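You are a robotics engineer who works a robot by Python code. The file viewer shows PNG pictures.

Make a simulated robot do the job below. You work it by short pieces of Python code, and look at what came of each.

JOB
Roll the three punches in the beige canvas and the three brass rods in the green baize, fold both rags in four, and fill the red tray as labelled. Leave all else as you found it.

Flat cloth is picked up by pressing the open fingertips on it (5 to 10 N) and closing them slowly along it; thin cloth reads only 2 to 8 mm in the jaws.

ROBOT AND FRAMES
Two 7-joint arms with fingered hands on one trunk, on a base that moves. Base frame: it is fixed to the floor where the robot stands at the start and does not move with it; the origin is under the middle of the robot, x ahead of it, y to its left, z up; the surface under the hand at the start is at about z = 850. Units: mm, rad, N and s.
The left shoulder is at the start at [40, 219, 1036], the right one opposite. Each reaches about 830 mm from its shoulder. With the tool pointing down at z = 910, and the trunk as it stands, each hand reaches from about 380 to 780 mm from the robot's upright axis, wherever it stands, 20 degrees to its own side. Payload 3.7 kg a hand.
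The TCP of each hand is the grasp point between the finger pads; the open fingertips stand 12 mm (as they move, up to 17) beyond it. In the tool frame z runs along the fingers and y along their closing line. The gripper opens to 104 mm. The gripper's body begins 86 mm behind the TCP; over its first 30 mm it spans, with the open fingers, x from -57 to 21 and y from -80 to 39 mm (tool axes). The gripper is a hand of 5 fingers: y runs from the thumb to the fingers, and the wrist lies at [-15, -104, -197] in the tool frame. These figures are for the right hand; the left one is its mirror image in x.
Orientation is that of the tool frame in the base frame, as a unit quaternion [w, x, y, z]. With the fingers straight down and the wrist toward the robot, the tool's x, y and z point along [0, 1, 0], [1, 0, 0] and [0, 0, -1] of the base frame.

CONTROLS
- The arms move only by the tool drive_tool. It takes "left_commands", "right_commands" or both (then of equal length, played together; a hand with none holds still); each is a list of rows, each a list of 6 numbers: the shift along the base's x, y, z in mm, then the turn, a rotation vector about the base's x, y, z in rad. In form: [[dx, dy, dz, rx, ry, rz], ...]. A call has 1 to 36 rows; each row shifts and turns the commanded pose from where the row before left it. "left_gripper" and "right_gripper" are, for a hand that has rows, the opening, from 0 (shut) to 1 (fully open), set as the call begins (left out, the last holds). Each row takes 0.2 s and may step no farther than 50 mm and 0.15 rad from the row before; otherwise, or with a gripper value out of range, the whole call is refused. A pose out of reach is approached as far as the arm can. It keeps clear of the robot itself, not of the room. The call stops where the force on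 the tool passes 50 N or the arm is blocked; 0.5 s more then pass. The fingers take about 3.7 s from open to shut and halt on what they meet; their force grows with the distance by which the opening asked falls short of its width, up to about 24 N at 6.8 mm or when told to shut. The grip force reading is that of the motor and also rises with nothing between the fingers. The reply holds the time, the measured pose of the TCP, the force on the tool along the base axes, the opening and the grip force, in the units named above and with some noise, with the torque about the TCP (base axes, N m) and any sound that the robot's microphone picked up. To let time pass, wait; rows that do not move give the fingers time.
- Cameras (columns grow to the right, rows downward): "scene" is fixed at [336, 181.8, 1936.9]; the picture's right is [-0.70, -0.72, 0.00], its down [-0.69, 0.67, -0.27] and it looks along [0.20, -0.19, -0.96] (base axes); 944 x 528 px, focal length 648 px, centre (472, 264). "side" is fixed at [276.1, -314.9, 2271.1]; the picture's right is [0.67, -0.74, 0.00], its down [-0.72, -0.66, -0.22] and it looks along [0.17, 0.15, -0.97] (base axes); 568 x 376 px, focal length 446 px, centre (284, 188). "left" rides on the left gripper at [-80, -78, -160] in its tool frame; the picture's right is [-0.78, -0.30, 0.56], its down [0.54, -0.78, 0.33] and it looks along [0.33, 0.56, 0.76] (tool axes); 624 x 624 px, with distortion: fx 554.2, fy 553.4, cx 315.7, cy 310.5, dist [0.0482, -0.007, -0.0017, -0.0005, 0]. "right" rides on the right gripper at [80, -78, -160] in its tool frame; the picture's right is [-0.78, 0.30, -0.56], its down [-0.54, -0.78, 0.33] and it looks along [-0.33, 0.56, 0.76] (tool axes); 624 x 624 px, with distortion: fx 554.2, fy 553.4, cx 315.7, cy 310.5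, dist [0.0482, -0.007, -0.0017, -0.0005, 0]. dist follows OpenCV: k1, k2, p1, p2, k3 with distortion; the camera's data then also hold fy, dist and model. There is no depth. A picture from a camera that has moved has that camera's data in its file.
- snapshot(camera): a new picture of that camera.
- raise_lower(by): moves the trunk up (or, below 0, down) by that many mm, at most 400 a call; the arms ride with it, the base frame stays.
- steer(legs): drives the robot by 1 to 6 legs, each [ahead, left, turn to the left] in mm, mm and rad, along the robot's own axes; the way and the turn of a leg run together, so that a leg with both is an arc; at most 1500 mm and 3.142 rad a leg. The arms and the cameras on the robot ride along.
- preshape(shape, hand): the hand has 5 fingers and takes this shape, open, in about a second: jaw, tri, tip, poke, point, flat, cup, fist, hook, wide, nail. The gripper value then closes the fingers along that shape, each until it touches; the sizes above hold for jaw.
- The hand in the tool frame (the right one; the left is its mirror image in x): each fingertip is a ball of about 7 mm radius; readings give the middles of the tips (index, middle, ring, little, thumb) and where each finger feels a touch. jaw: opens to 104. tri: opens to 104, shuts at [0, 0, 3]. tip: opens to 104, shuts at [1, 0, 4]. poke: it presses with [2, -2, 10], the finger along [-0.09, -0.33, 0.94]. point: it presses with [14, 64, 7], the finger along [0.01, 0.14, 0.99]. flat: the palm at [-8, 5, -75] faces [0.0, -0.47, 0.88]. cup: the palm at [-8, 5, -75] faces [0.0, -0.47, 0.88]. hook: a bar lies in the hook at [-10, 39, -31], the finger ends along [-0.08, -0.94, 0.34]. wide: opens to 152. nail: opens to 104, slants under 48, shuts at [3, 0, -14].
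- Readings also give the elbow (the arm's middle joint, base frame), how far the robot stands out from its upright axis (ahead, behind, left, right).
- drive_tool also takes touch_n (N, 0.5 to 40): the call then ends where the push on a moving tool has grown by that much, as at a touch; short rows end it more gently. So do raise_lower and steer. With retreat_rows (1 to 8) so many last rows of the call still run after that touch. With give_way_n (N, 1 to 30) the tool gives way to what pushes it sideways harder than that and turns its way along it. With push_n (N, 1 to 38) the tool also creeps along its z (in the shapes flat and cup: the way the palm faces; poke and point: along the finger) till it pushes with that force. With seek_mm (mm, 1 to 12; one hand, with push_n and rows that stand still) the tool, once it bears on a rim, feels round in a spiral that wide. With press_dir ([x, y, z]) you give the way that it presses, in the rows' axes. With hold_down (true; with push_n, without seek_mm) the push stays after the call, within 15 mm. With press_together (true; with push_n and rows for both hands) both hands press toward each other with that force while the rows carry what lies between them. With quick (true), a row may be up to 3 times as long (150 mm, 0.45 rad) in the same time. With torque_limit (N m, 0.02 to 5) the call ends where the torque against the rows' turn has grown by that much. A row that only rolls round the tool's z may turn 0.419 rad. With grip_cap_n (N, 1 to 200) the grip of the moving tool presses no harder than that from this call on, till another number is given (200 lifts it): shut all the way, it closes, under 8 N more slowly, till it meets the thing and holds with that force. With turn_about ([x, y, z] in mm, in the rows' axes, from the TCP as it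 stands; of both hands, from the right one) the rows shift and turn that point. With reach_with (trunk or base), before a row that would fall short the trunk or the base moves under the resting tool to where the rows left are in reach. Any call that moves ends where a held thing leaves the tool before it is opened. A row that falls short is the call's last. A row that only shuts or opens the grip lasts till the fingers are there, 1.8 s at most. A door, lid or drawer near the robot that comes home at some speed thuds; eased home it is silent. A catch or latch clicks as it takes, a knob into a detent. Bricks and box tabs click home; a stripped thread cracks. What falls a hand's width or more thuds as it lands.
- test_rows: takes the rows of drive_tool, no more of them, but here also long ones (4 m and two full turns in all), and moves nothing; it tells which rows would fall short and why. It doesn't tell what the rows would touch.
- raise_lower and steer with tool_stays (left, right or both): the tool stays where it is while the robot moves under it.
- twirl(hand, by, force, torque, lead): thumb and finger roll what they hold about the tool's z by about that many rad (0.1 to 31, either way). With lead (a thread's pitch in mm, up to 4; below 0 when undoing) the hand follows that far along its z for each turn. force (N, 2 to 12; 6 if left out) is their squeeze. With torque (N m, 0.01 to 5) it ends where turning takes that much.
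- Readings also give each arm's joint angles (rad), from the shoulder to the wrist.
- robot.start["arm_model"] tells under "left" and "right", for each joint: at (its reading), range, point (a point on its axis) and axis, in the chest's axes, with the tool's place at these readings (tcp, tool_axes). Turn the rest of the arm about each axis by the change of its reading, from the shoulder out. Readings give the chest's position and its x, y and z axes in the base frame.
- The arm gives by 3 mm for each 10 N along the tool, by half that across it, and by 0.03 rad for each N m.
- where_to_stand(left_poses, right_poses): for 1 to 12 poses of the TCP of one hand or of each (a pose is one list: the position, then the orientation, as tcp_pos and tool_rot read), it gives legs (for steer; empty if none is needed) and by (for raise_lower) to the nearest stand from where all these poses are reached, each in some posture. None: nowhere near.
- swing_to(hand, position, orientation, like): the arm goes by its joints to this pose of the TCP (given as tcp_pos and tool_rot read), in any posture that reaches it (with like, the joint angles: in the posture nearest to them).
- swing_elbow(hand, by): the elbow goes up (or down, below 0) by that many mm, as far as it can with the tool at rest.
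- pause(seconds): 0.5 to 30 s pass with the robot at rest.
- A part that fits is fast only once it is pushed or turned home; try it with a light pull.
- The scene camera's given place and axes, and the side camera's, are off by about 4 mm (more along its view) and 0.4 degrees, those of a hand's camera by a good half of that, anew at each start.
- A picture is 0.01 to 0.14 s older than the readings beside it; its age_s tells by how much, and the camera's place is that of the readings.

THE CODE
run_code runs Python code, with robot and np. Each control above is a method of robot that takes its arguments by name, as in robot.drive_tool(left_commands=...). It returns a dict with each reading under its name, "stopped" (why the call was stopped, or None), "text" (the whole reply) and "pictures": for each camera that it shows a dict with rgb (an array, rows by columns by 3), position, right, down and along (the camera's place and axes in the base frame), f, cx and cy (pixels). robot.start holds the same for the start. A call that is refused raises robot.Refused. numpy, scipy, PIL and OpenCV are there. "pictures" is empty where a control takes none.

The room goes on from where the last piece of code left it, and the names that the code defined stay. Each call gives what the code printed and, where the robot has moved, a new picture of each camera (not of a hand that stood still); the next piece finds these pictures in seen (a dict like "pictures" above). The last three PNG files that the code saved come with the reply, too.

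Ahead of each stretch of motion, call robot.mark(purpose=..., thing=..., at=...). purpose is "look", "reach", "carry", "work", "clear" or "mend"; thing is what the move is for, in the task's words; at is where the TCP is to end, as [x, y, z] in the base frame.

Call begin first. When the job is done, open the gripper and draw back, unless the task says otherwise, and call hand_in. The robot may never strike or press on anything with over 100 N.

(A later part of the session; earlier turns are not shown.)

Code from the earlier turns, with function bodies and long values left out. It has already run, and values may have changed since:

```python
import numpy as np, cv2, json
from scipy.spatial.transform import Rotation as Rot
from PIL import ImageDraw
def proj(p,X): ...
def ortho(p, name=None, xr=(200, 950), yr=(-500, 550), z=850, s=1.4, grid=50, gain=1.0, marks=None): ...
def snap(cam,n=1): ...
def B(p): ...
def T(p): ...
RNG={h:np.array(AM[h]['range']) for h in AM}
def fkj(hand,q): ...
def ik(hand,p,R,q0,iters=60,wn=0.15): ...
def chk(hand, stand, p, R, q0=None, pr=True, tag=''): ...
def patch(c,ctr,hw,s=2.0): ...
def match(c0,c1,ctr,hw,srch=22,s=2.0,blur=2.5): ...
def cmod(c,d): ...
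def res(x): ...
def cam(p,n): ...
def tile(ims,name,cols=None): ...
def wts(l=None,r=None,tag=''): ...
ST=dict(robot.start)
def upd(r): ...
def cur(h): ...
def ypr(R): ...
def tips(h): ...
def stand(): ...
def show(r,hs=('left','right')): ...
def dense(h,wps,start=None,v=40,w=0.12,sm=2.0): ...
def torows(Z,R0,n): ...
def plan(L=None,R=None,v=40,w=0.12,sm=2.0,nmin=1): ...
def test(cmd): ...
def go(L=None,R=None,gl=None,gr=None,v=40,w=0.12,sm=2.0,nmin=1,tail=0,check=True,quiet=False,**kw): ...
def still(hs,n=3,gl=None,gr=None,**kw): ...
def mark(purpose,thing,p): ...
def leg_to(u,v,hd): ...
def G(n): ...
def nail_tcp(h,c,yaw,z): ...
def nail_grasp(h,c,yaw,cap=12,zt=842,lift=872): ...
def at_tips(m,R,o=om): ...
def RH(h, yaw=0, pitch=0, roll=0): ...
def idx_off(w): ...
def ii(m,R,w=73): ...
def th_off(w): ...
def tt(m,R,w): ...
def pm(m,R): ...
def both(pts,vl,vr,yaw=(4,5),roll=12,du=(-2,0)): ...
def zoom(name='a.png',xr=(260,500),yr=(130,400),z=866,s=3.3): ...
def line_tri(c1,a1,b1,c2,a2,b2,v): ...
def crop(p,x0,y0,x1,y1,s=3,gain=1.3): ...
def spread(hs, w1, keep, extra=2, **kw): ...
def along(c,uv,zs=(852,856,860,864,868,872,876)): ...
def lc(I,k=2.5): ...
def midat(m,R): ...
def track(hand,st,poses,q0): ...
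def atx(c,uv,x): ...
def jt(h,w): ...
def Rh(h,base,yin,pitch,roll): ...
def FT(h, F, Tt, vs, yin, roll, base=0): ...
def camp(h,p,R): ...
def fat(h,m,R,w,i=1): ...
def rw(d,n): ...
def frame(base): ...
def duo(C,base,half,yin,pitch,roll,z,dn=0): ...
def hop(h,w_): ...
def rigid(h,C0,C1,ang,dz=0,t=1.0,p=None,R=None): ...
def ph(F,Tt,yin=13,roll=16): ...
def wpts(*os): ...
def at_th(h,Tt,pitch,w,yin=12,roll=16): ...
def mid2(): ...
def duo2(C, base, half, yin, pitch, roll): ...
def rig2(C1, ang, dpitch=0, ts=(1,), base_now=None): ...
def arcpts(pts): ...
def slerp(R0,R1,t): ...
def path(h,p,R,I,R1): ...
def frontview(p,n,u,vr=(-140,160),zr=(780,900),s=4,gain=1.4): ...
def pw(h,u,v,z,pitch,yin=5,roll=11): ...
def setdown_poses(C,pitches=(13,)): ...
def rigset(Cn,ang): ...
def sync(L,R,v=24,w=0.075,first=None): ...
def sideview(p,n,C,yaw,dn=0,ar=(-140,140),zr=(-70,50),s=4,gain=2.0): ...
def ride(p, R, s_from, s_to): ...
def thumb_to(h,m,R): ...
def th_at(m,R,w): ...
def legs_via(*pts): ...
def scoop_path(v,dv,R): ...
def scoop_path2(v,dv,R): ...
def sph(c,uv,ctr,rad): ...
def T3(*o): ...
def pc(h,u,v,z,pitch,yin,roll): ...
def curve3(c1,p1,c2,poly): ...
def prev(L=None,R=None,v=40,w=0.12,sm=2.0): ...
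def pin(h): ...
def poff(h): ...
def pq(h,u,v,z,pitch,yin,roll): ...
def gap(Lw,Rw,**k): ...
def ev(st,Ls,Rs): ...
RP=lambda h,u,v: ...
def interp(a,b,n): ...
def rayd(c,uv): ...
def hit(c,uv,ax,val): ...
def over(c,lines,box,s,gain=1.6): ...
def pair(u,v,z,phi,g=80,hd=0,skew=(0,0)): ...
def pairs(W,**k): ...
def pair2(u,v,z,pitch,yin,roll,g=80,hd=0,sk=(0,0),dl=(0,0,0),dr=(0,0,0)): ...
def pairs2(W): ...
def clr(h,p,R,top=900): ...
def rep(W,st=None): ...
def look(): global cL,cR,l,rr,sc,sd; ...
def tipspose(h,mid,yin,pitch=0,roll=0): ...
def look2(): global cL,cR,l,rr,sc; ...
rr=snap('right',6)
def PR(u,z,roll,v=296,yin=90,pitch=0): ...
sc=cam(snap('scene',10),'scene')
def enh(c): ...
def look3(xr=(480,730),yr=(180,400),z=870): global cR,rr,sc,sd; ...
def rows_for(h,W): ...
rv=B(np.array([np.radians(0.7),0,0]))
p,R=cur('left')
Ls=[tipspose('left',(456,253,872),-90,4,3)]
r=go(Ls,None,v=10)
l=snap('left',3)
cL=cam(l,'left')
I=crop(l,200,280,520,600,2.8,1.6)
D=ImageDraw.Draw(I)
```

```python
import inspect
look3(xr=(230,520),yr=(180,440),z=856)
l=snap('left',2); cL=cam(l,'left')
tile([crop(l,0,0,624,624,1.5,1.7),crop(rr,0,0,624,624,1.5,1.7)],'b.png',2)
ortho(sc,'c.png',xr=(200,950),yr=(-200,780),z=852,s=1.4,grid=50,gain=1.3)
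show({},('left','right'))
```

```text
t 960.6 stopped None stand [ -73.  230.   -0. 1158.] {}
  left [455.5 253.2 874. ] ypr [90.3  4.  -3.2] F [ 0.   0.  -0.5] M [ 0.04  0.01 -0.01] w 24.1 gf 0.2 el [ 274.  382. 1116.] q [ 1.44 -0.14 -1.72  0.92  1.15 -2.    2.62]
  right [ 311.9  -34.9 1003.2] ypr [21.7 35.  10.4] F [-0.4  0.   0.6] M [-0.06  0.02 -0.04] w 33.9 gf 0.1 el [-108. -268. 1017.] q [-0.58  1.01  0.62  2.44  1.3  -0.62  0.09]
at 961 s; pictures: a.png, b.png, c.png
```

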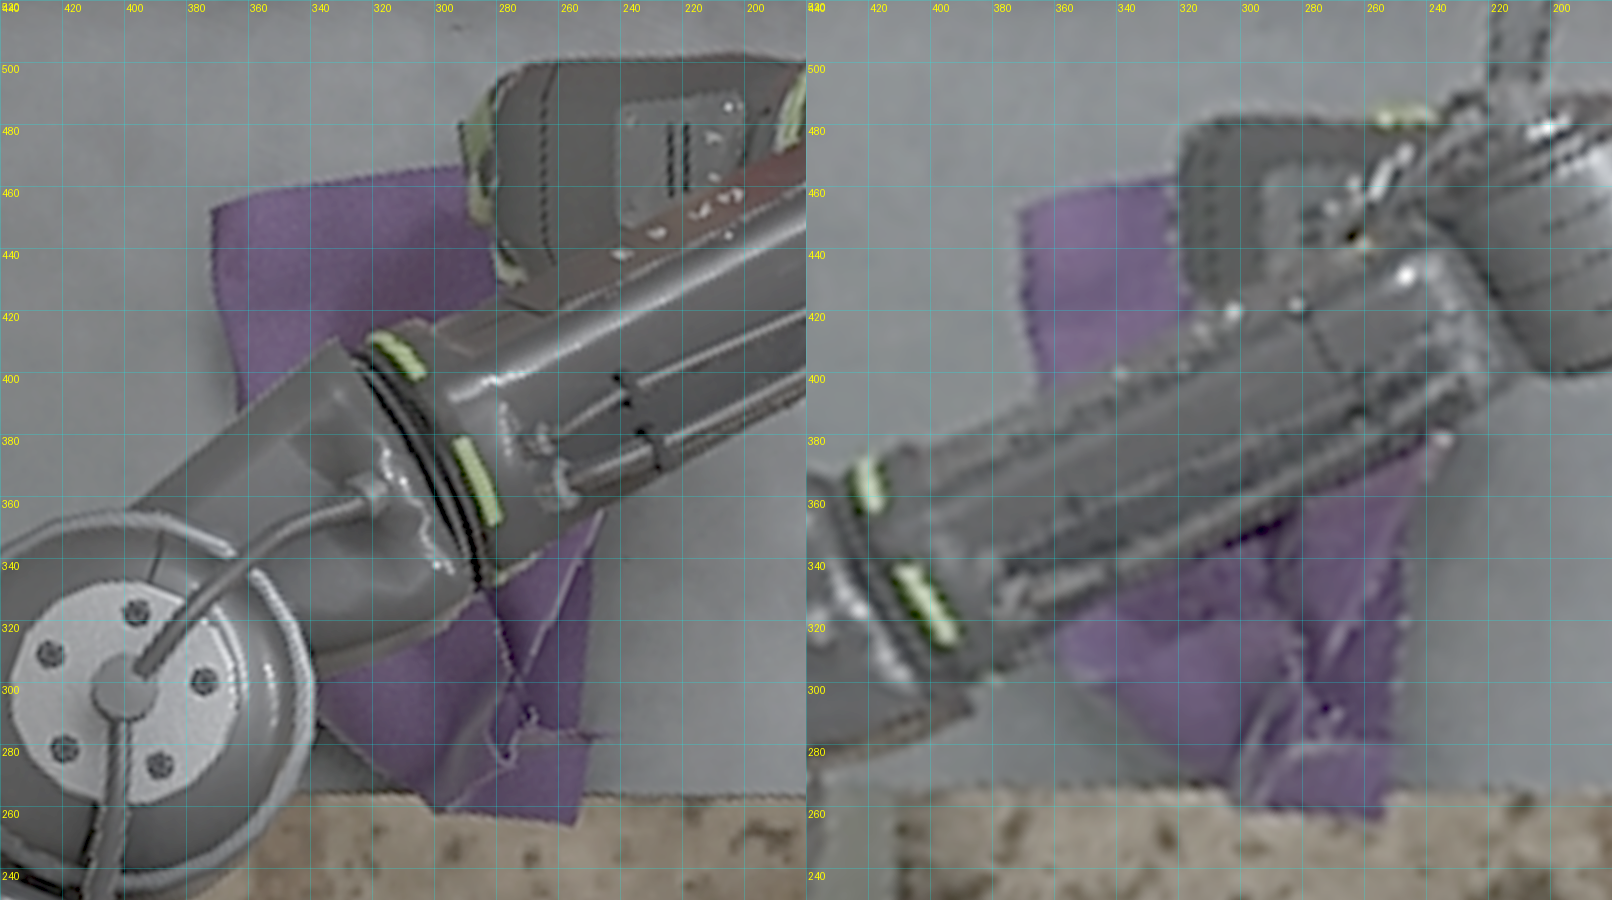

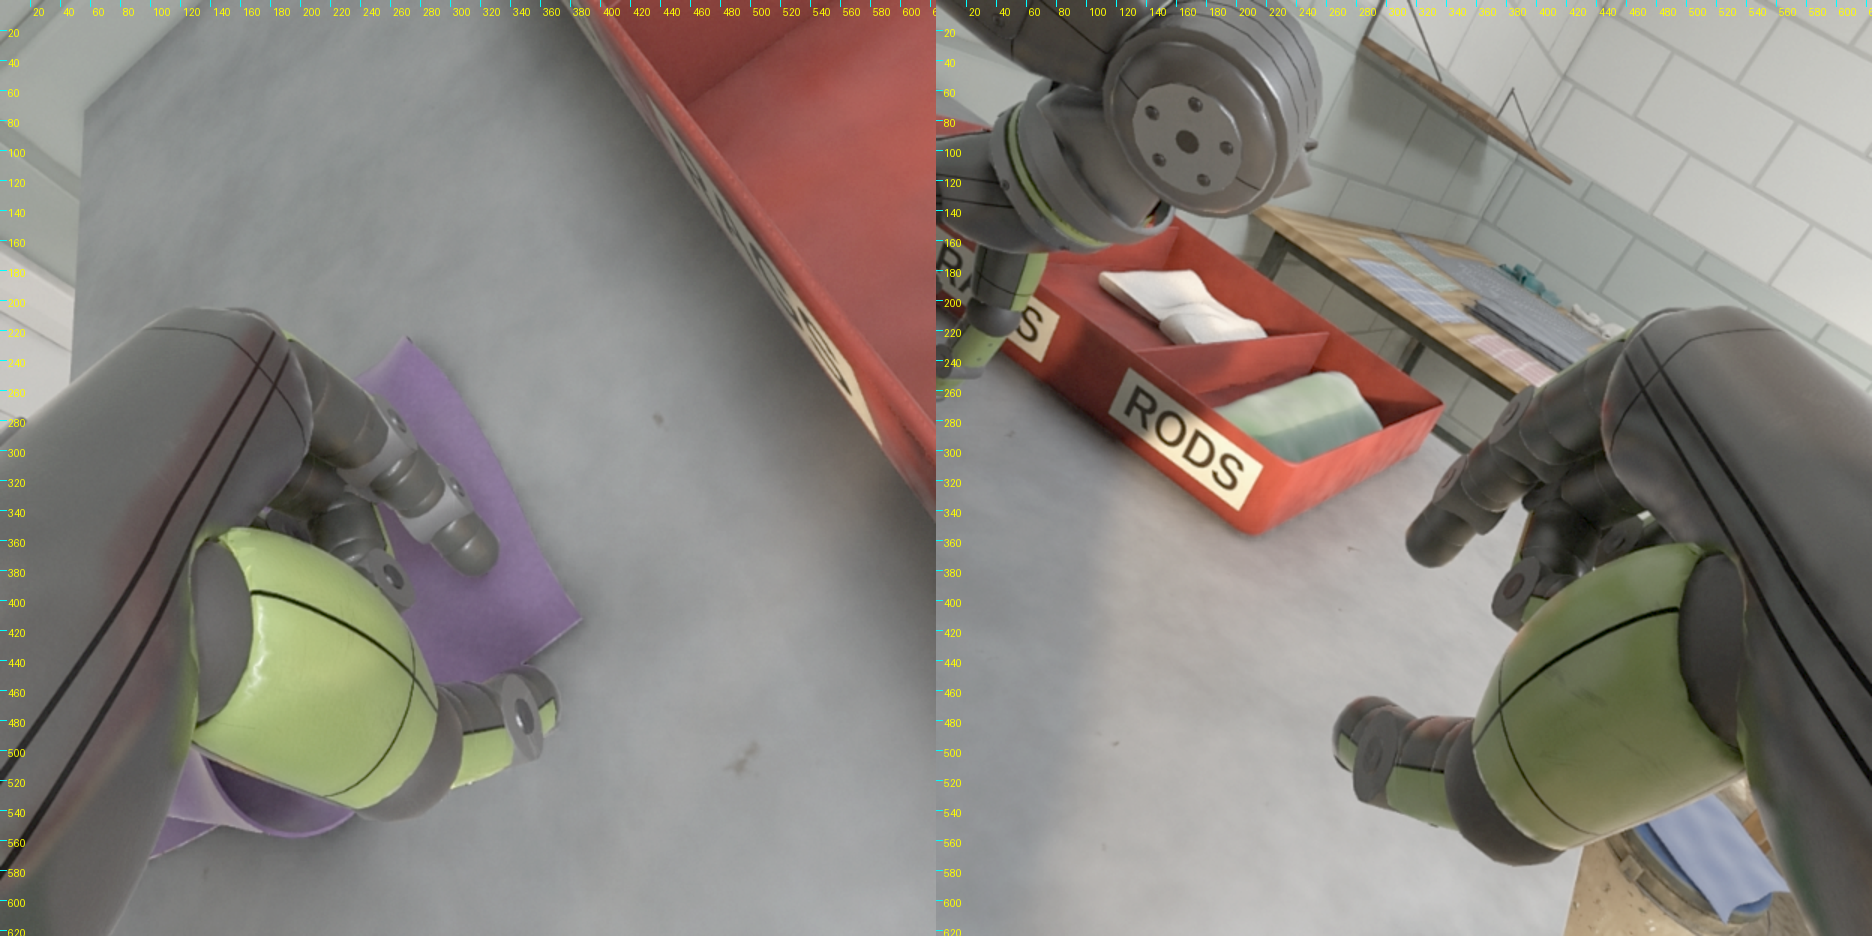

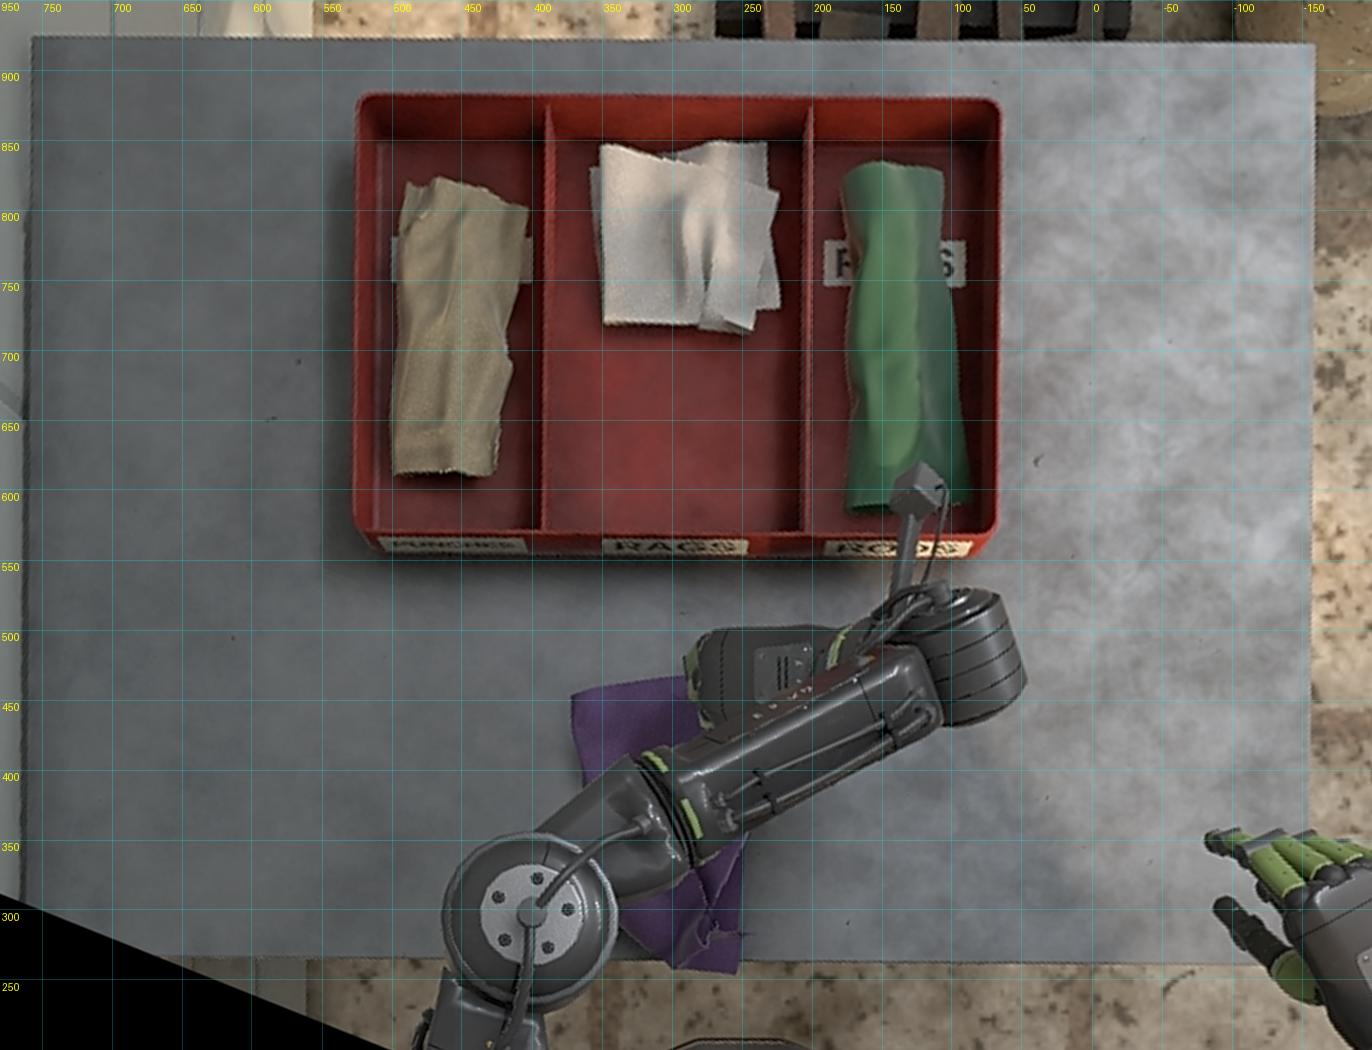

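```python
mark('reach','purple rag',(456,253,858))
r=upd(robot.drive_tool(left_commands=rw((0,0,-20),8),touch_n=2.5)); show(r,('left',))
print(tips('left'))
r=upd(robot.drive_tool(left_commands=[[0.]*6]*4,push_n=5,press_dir=[0,0,-1])); show(r,('left',))
print(tips('left'))
print(r['text'][-900:])
l=snap('left',2); cL=cam(l,'left')
crop(l,150,250,450,550,3,1.7).save('b.png')
```

```text
t 962.4 stopped stopped in row 7 (left hand): the force on the tool changed by as much as was asked; the commanded pose now lies on the row's line, as far along as the tool got stand [ -73.  230.   -0. 1158.] {"left joints allow a turn about the tool's z of": [2.443, -0.524], 'stopped in row 7 (left hand)': "the force on the tool changed by as much as was asked; the commanded pose now lies on the row's line, as far along as the tool got"}
  left [455.5 253.9 862.4] ypr [90.3  3.9 -3.2] F [-0.2  0.3  0.1] M [-0.03 -0.01 -0.03] w 24.8 gf 0.0 el [ 273.  380. 1109.] q [ 1.42 -0.14 -1.72  0.91  1.14 -1.98  2.62]
[[455.64464045 273.45862148 859.82502903]
 [445.23703594 246.25031053 908.38179564]
 [427.71095493 243.57395385 915.55003108]
 [414.91470735 241.57097245 920.51934827]
 [455.8991987  232.90517874 857.77235242]]
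t 963.4 stopped None stand [ -73.  230.   -0. 1158.] {'left_mean force': [-0.3, 0.15, 3.58], 'left_touch': [None, None, None, None, [-2.9, -23.6, 12.3]], 'right_mean force': [-0.77, 0.16, 0.76], "left joints allow a turn about the tool's z of": [2.443, -0.524]}
  left [455.1 252.9 861.7] ypr [90.3  3.7 -3.4] F [-0.1  0.2  4.7] M [-0.11 -0.03 -0.02] w 26.6 gf 0.0 el [ 273.  380. 1108.] q [ 1.42 -0.15 -1.72  0.91  1.14 -1.98  2.62]
[[455.21709478 272.40641281 859.05646685]
 [444.67143618 245.37170674 907.68036789]
 [427.12529849 242.72396072 914.81005883]
 [414.31512018 240.74093524 919.751409  ]
 [455.9457717  234.12872498 857.52426437]]
_joint angles: [1.419, -0.147, -1.721, 0.906, 1.136, -1.976, 2.616]
left_elbow: [395.9, 248.9, 1108.0]
right_tcp_pos: [275.4, -150.1, 1003.3]
right_tool_rot: [0.152, 0.655, 0.688, 0.272]
right_force: [-1.0, 0.0, 0.7]
right_mean force: [-0.77, 0.16, 0.76]
right_moment: [-0.04, 0.01, -0.04]
right_grip_width: 33.9
right_grasp_force: 0.1
right_shape: tip
right_fingertips: [[0.4, 23.7, 3.8], [-8.6, -3.7, -47.9], [-24.4, -6.7, -56.1], [-35.8, -8.3, -62.8], [0.5, -25.1, 2.9]]
right_joint angles: [-0.581, 1.014, 0.613, 2.436, 1.295, -0.62, 0.087]
right_elbow: [-201.2, -206.9, 1016.9]
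left joints allow a turn about the tool's z of: [2.443, -0.524]
trunk travel left (down, up): [-395.0, 76.0]
robot x, y, heading: [19.5, 240.0, -0.39]
stands out: [560.0, 350.0, 280.0, 570.0]
chest position: [16.7, 235.6, 1157.7]
chest axes: [[0.9255, -0.3787, -0.0008], [0.3787, 0.9255, 0.0021], [0.0, -0.0023, 1.0]]
at 963 s; pictures: scene, left, side, b.png
```

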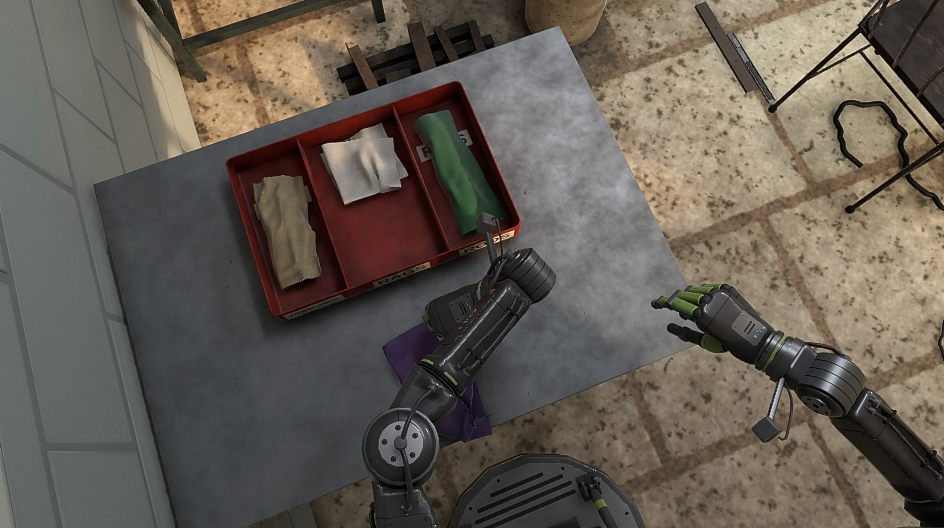

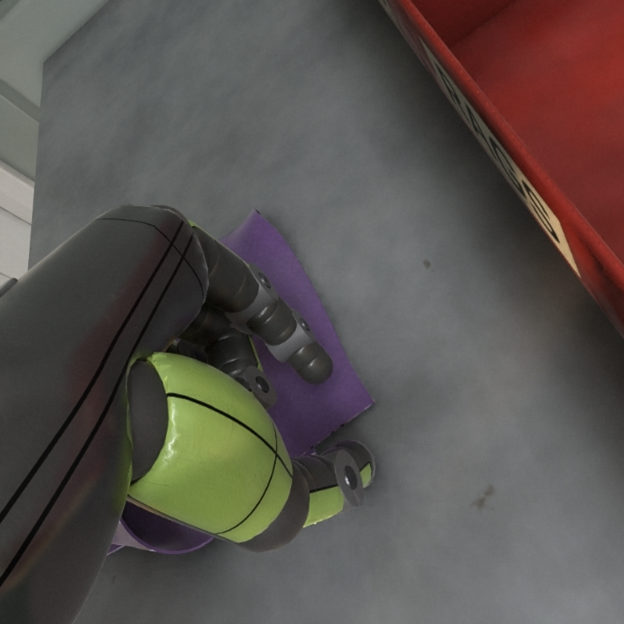

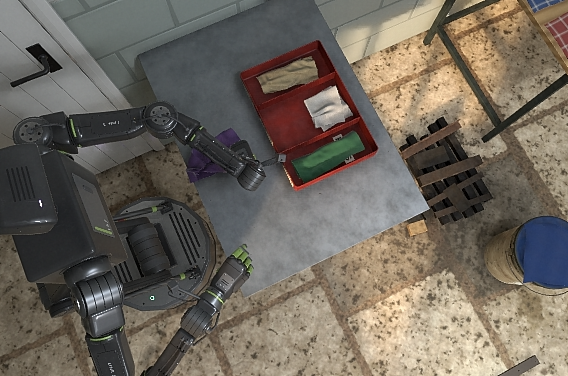

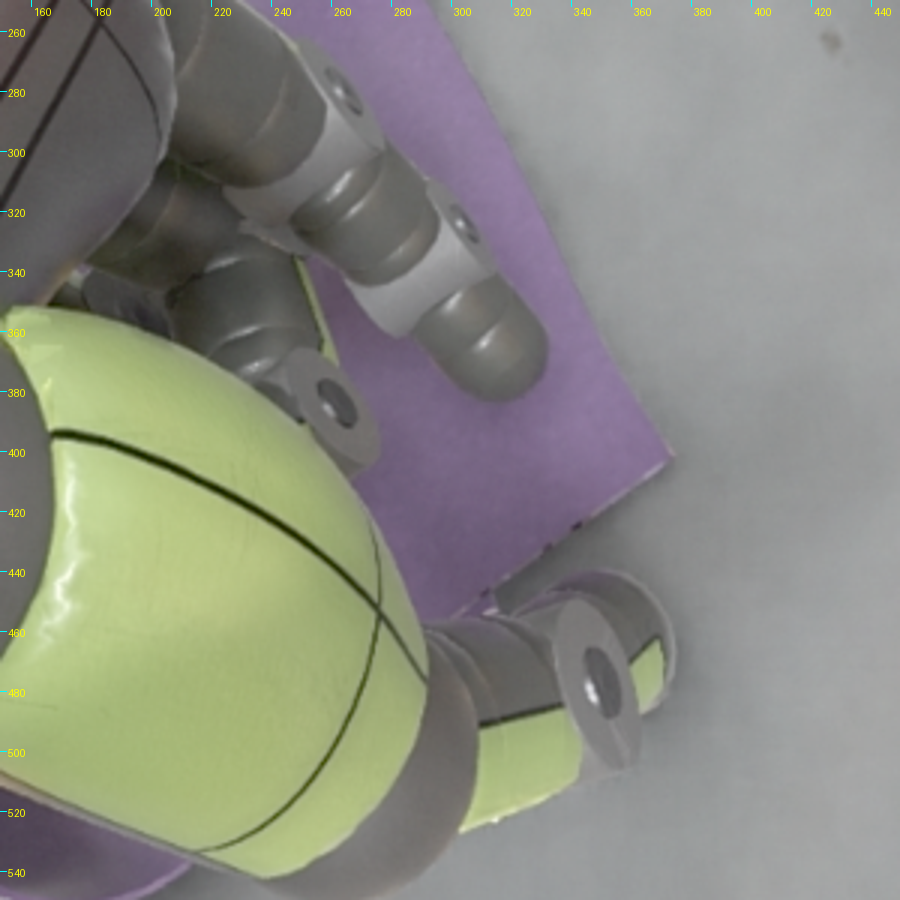

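```python
p,R=cur('left')
R2=RH('left',-90,2.0,3)
rv=Rot.from_matrix(R2@R.T).as_rotvec()
rows=[list(map(float,np.r_[0,0,0,B(rv/2)]))]*2+[[0.]*6]*2
r=upd(robot.drive_tool(left_commands=rows,push_n=6,press_dir=[0,0,-1])); show(r,('left',))
print(tips('left')[[0,4]])
```

```text
t 964.5 stopped None stand [ -73.  230.   -0. 1158.] {'left_mean force': [0.16, 0.73, 5.49], 'left_touch': [None, None, None, None, [-2.7, -23.6, 12.5]], 'right_mean force': [-0.8, 0.17, 0.74], "left joints allow a turn about the tool's z of": [2.443, -0.524]}
  left [456.1 253.6 861.4] ypr [90.   2.2 -3.1] F [-0.1  0.8  5. ] M [-0.1  -0.05 -0.02] w 26.6 gf 0.1 el [ 275.  386. 1109.] q [ 1.42 -0.13 -1.71  0.93  1.14 -1.96  2.62]
[[456.28712569 273.06348526 858.26163748]
 [456.94842538 232.96528489 857.43277686]]
at 964 s; pictures: scene, side
```

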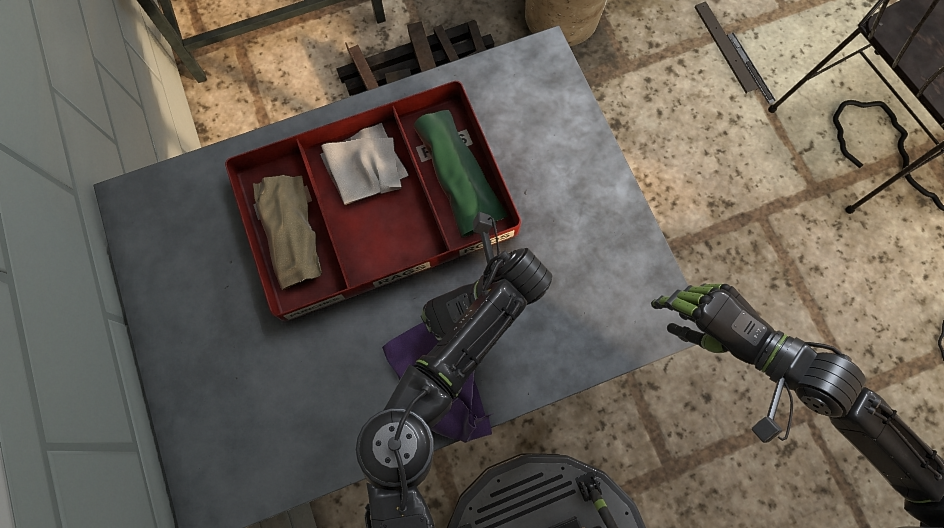

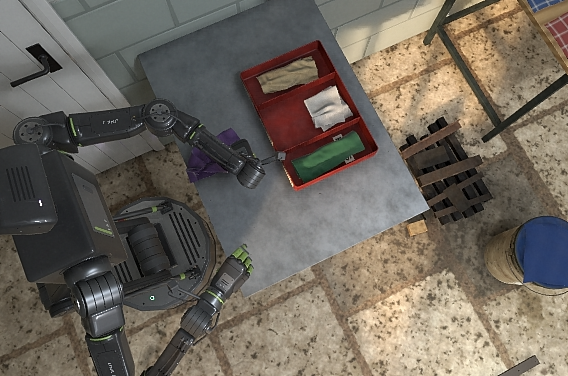

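```python
p,R=cur('left')
R2=RH('left',-90,-0.5,3)
rv=Rot.from_matrix(R2@R.T).as_rotvec()
rows=[list(map(float,np.r_[0,0,0,B(rv/2)]))]*2+[[0.]*6]*2
r=upd(robot.drive_tool(left_commands=rows,push_n=6,press_dir=[0,0,-1])); show(r,('left',))
print(tips('left')[[0,4]])
```

```text
t 965.7 stopped None stand [ -73.  230.   -0. 1158.] {'left_mean force': [0.84, 0.84, 6.2], 'right_mean force': [-0.7, 0.15, 0.68], "left joints allow a turn about the tool's z of": [2.443, -0.698]}
  left [455.6 253.8 861.3] ypr [89.7 -0.1 -2.9] F [0.4 0.8 6.1] M [ 0.16 -0.04 -0.04] w 27.3 gf 0.0 el [ 276.  396. 1109.] q [ 1.42 -0.09 -1.68  0.97  1.15 -1.95  2.62]
[[455.86192867 273.13619158 857.36633203]
 [456.30780924 233.03474781 858.18205139]]
at 966 s; pictures: scene, side
```

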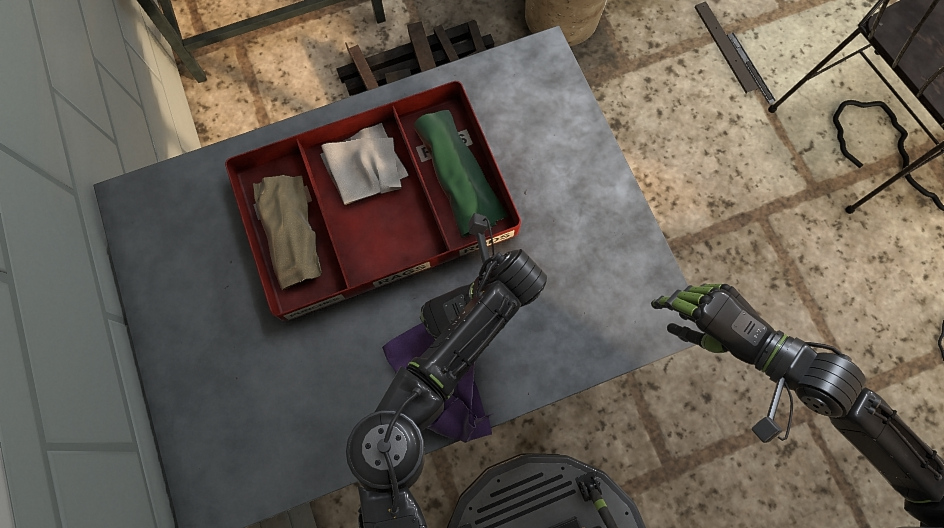

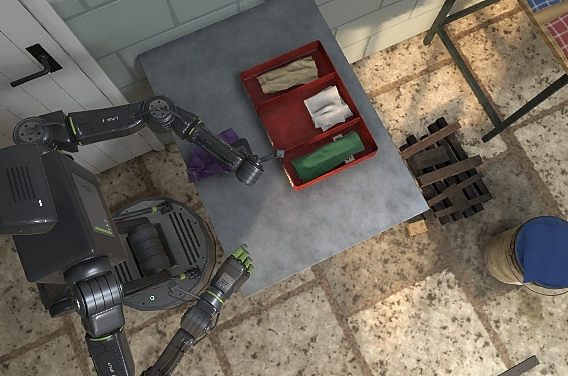

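```python
p,R=cur('left')
R2=RH('left',-90,1.3,3)
rv=Rot.from_matrix(R2@R.T).as_rotvec()
rows=[list(map(float,np.r_[0,0,0,B(rv)]))]+[[0.]*6]*2
r=upd(robot.drive_tool(left_commands=rows,push_n=6,press_dir=[0,0,-1])); show(r,('left',))
print(tips('left')[[0,4]])
Mx=T(ST['left_moment'])[0]
if -0.14<Mx<0.1:
    r=upd(robot.drive_tool(left_commands=[[0.]*6]*8,push_n=6,press_dir=[0,0,-1],left_gripper=0)); show(r,('left',))
    print(tips('left')[[0,4]])
l=snap('left',2); cL=cam(l,'left')
crop(l,150,250,450,550,3,1.7).save('b.png')
```

```text
t 966.7 stopped None stand [ -73.  230.   -0. 1158.] {'left_mean force': [0.19, 0.18, 5.69], 'left_touch': [None, None, None, None, [-4.4, -25.1, 12.2]], 'right_mean force': [-0.71, 0.17, 0.59], "left joints allow a turn about the tool's z of": [2.443, -0.524]}
  left [455.8 253.1 861.5] ypr [90.2  1.3 -2.9] F [0.3 0.  5.5] M [ 0.04 -0.06 -0.06] w 25.2 gf 0.1 el [ 275.  390. 1108.] q [ 1.42 -0.11 -1.69  0.94  1.14 -1.96  2.62]
[[455.8978796  272.44886676 858.03239673]
 [456.69930662 232.34494252 857.88081986]]
t 969.9 stopped None stand [ -73.  230.   -0. 1158.] {'left_mean force': [0.23, -1.0, 5.6], 'right_mean force': [-0.65, 0.17, 0.63], "left joints allow a turn about the tool's z of": [2.443, -0.524]}
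  left [455.8 252.4 861.7] ypr [90.2  0.9 -2.9] F [ 0.4 -0.8  5.9] M [-0.07 -0.07 -0.03] w 0.0 gf 11.8 el [ 275.  391. 1108.] q [ 1.42 -0.11 -1.69  0.94  1.14 -1.96  2.62]
[[457.78762084 256.40209274 857.9568662 ]
 [455.61579969 247.09626008 857.799795  ]]
at 970 s; pictures: scene, left, side, b.png
```

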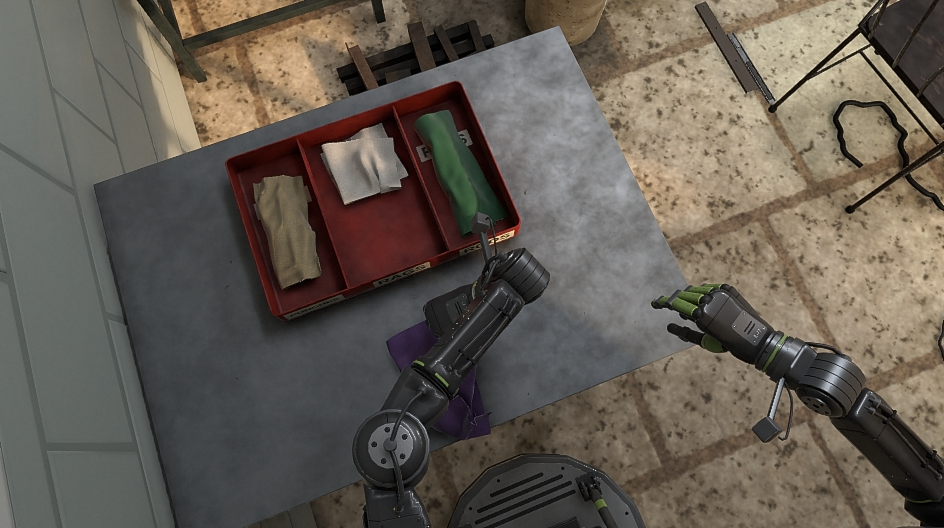

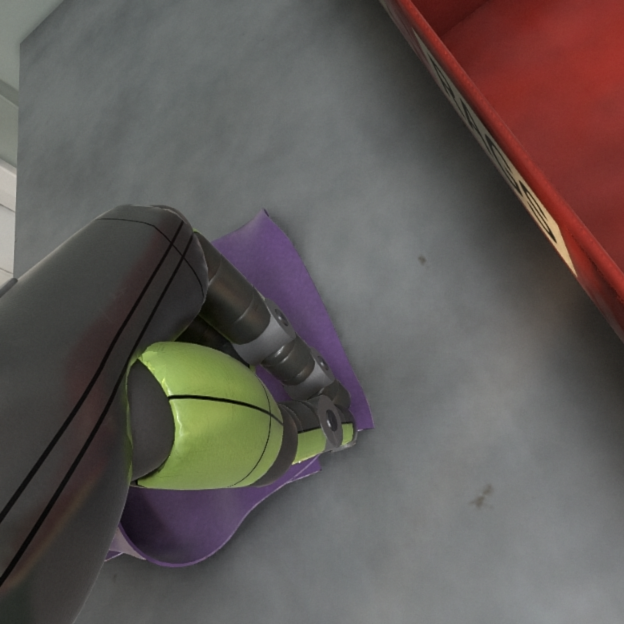

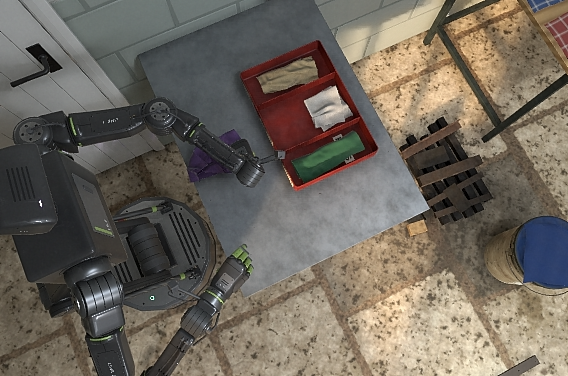

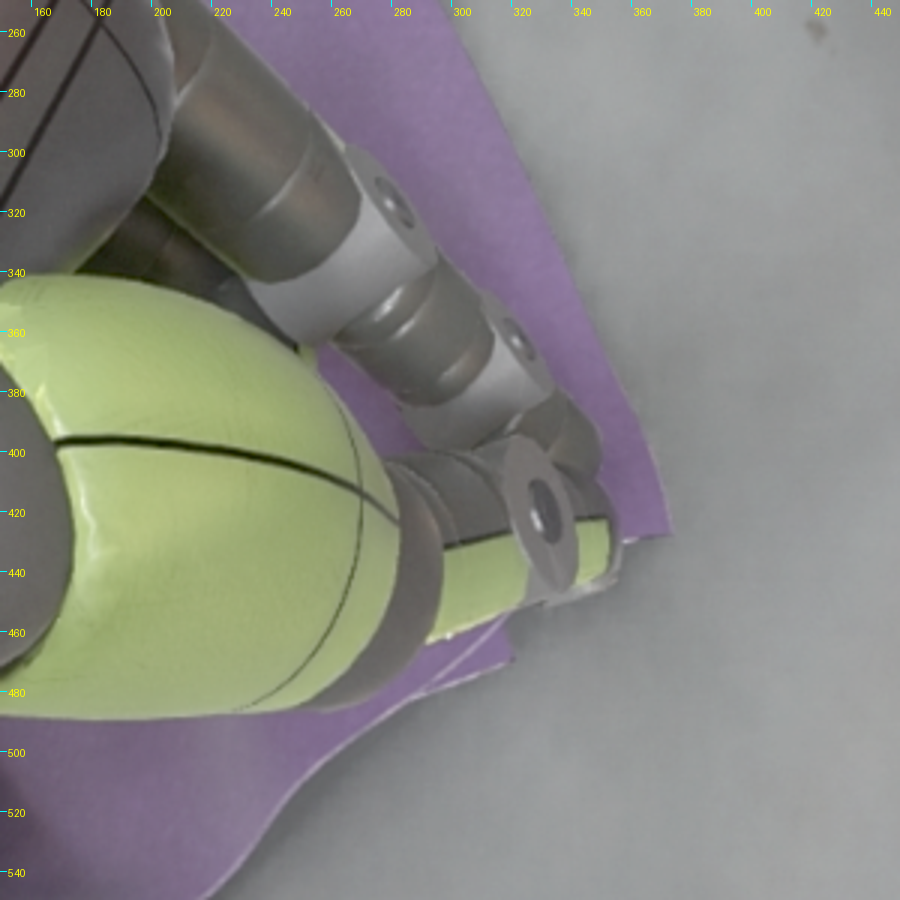

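```python
print(poff('left'),poff('right'),pin('left'))
W=[pq('left',456,256,885,2,-88,3),pq('left',454,275,920,5,-75,5),pq('left',451,315,945,8,-55,7),pq('left',448,365,952,12,-32,9),pq('left',446,415,938,15,-12,11),pq('left',445,450,905,15,0,11)]
prev(W,None)
print(robot.test_rows(left_commands=rows_for('left',W))['text'][:800])
```

```text
[-0.7  -0.75  3.85] [ 0.45 -0.7   3.35] [456.70171026 251.74917641 857.8783306 ]
left err 0.0 margin 0.19 elbows [[279, 379, 1146], [281, 425, 1219], [269, 536, 1220], [201, 666, 1143], [111, 729, 1108]]
Traceback (most recent call last):
  File "code380", line 3, in <module>
    prev(W,None)
    ~~~~^^^^^^^^
  File "code291", line 11, in prev
    if h=='left' and (((E[:,0]<130)&(E[:,1]>630)).any() or (E[:,1]>685).any()): raise RuntimeError('left elbow too near the wall/door')
                                                                                ^^^^^^^^^^^^^^^^^^^^^^^^^^^^^^^^^^^^^^^^^^^^^^^^^^^^^^^
RuntimeError: left elbow too near the wall/door
at 970 s; pictures: none, as the robot has not moved
```

```python
def elb(h,W,st=None):
    Z,R0=dense(h,W); idx=np.linspace(0,len(Z)-1,25).astype(int)
    P=[(Z[i,:3],Rot.from_rotvec(Z[i,3:]).as_matrix()@R0) for i in idx]
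    tr=track(h,st if st is not None else stand(),P,np.array(ST[h+'_joint angles']))
    return tr
for pitch,roll,v,yin in [(15,11,370,0),(30,11,370,0),(30,0,370,0),(40,0,370,0),(30,-10,370,0),(15,0,370,0),(15,-10,370,0),(30,5,370,-15)]:
    W=[pq('left',456,256,885,2,-88,3),pq('left',454,275,920,pitch*.3,-70,roll*.3),pq('left',451,315,945,pitch*.7,-35,roll*.7),pq('left',448,v,952,pitch,yin,roll)]
    tr=elb('left',W); print(pitch,roll,v,yin,'mg',np.round(min(t[1] for t in tr),2),'el',np.round(tr[-1][2]),'max v',np.round(max(t[2][1] for t in tr)),np.round(tr[-1][3],2))
print(RNG['left'].T)
```

```text
15 11 370 0 mg 0.19 el [ 170.  688. 1099.] max v 688.0 [ 1.26  0.92 -1.37  2.13  0.57 -1.16  1.38]
30 11 370 0 mg 0.19 el [ 146.  693. 1058.] max v 693.0 [ 1.02  0.94 -1.28  2.23  0.11 -1.13  1.48]
30 0 370 0 mg 0.19 el [ 180.  669. 1068.] max v 669.0 [ 1.15  0.83 -1.42  2.22  0.1  -1.4   1.45]
40 0 370 0 mg 0.16 el [ 150.  664. 1010.] max v 664.0 [ 0.85  0.8  -1.23  2.24 -0.24 -1.36  1.38]
30 -10 370 0 mg 0.19 el [ 213.  640. 1089.] max v 640.0 [ 1.29  0.71 -1.58  2.19  0.11 -1.62  1.46]
15 0 370 0 mg 0.19 el [ 201.  663. 1123.] max v 663.0 [ 1.41  0.81 -1.53  2.12  0.55 -1.36  1.41]
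15 -10 370 0 mg 0.19 el [ 228.  634. 1153.] max v 634.0 [ 1.56  0.69 -1.69  2.08  0.57 -1.51  1.45]
30 5 370 -15 mg 0.19 el [ 208.  642. 1077.] max v 642.0 [ 1.24  0.72 -1.52  2.19  0.1  -1.65  1.68]
[[-1.15192 -0.40143 -2.56563  0.03491 -2.86234 -2.00713 -3.00197]
 [ 2.96706  2.56563  2.56563  2.51327  2.86234  2.00713  3.00197]]
at 970 s; pictures: none, as the robot has not moved
```

```python
def elb2(h,W,st,q0,start):
    Z,R0=dense(h,W,start=start); idx=np.linspace(0,len(Z)-1,25).astype(int)
    P=[(Z[i,:3],Rot.from_rotvec(Z[i,3:]).as_matrix()@R0) for i in idx]
    return track(h,st,P,q0)
W1=[pq('left',456,256,885,2,-88,3),pq('left',454,275,920,5,-75,2),pq('left',452,305,942,10,-58,0)]
tr=elb('left',W1); q=tr[-1][3]; print('half',np.round(tr[-1][2]),np.round(q,2))
s0=np.array(stand())
for st in [(-120,140),(-150,140),(-150,110),(-120,110)]:
    q=tr[-1][3].copy()
    for a in np.linspace(0,1,10):
        s=s0.copy(); s[:2]=s0[:2]*(1-a)+np.array(st)*a
        q,ep,er,mg,el=chk('left',s,*W1[-1],q0=q,pr=False)
    print(st,'after steer',np.round(el),np.round(mg,2),ep)
    for pitch,roll,yin in [(15,0,0),(25,0,-10),(25,-8,-10)]:
        W2=[pq('left',449,360,952,pitch,-30,roll),pq('left',446,410,938,pitch,yin-5,roll),pq('left',445,440,912,pitch,yin,roll)]
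        t2=elb2('left',W2,s,q,W1[-1]); print('   ',pitch,roll,yin,'mg',np.round(min(t[1] for t in t2),2),'el',np.round(t2[-1][2]),np.round(t2[-1][3],2))
```

```text
half [ 276.  450. 1241.] [ 1.86  0.06 -2.07  1.51  1.35 -1.72  2.4 ]
(-120, 140) after steer [ 225.  437. 1215.] 0.3 1.657256204579568e-13
    15 0 0 mg 0.3 el [  62.  637. 1094.] [ 1.1   1.13 -1.24  1.89  0.63 -0.92  1.  ]
    25 0 -10 mg 0.3 el [  61.  633. 1075.] [ 0.99  1.1  -1.23  1.99  0.22 -1.07  1.36]
    25 -8 -10 mg 0.28 el [  82.  620. 1074.] [ 1.05  1.03 -1.3   1.99  0.18 -1.25  1.32]
(-150, 140) after steer [ 200.  426. 1200.] 0.32 1.6077746776921858e-13
    15 0 0 mg 0.32 el [  53.  624. 1089.] [ 1.12  1.05 -1.23  1.76  0.66 -0.9   0.93]
    25 0 -10 mg 0.32 el [  49.  621. 1070.] [ 1.01  1.03 -1.22  1.87  0.25 -1.03  1.31]
    25 -8 -10 mg 0.32 el [  68.  608. 1070.] [ 1.07  0.96 -1.29  1.87  0.2  -1.2   1.28]
(-150, 110) after steer [ 194.  422. 1198.] 0.33 1.449228509952941e-13
    15 0 0 mg 0.33 el [  39.  603. 1093.] [ 1.1   1.1  -1.21  1.73  0.72 -0.83  0.85]
    25 0 -10 mg 0.33 el [  34.  602. 1076.] [ 0.99  1.09 -1.2   1.85  0.28 -0.94  1.28]
    25 -8 -10 mg 0.33 el [  52.  591. 1074.] [ 1.05  1.03 -1.26  1.85  0.22 -1.12  1.25]
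(-120, 110) after steer [ 218.  434. 1211.] 0.31 2.308990589380062e-13
    15 0 0 mg 0.3 el [  47.  615. 1100.] [ 1.08  1.18 -1.22  1.85  0.68 -0.84  0.93]
    25 0 -10 mg 0.3 el [  44.  613. 1084.] [ 0.96  1.17 -1.2   1.96  0.24 -0.98  1.34]
    25 -8 -10 mg 0.29 el [  64.  603. 1080.] [ 1.02  1.1  -1.27  1.97  0.2  -1.16  1.3 ]
at 970 s; pictures: none, as the robot has not moved
```

```python
mark('work','purple rag',(445,440,912))
prev(W1,None)
r=go(L=W1,v=30,w=0.12)
if ST['left_grasp_force']>8:
    r=upd(robot.steer(legs=legs_via((-150,110,0)),tool_stays='left')); show(r)
look3(xr=(230,520),yr=(180,500),z=856)
l=snap('left',2); cL=cam(l,'left')
tile([crop(l,0,0,624,624,1.5,1.7),crop(rr,0,0,624,624,1.5,1.7)],'b.png',2)
```

```text
left err 0.0 margin 0.19 elbows [[279, 379, 1146], [281, 386, 1174], [280, 409, 1214], [278, 435, 1234], [276, 450, 1241]]
cam dist [450, 448, 441, 430, 420, 410, 400, 393, 391] tcp dist [351, 349, 346, 347, 351, 356, 364, 370, 372]
t 972.7 stopped None stand [ -73.  230.   -0. 1157.] {"left joints allow a turn about the tool's z of": [4.712, -1.047]}
  left [450.3 306.1 942.2] ypr [57.8 10.1  0.2] F [-0.   0.1 -0.6] M [ 0.03 -0.01 -0.02] w 0.0 gf 2.7 el [ 279.  466. 1209.] q [ 1.76  0.12 -1.94  1.52  1.21 -1.84  2.36]
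at 975 s; pictures: scene, left, side, a.png, b.png
```

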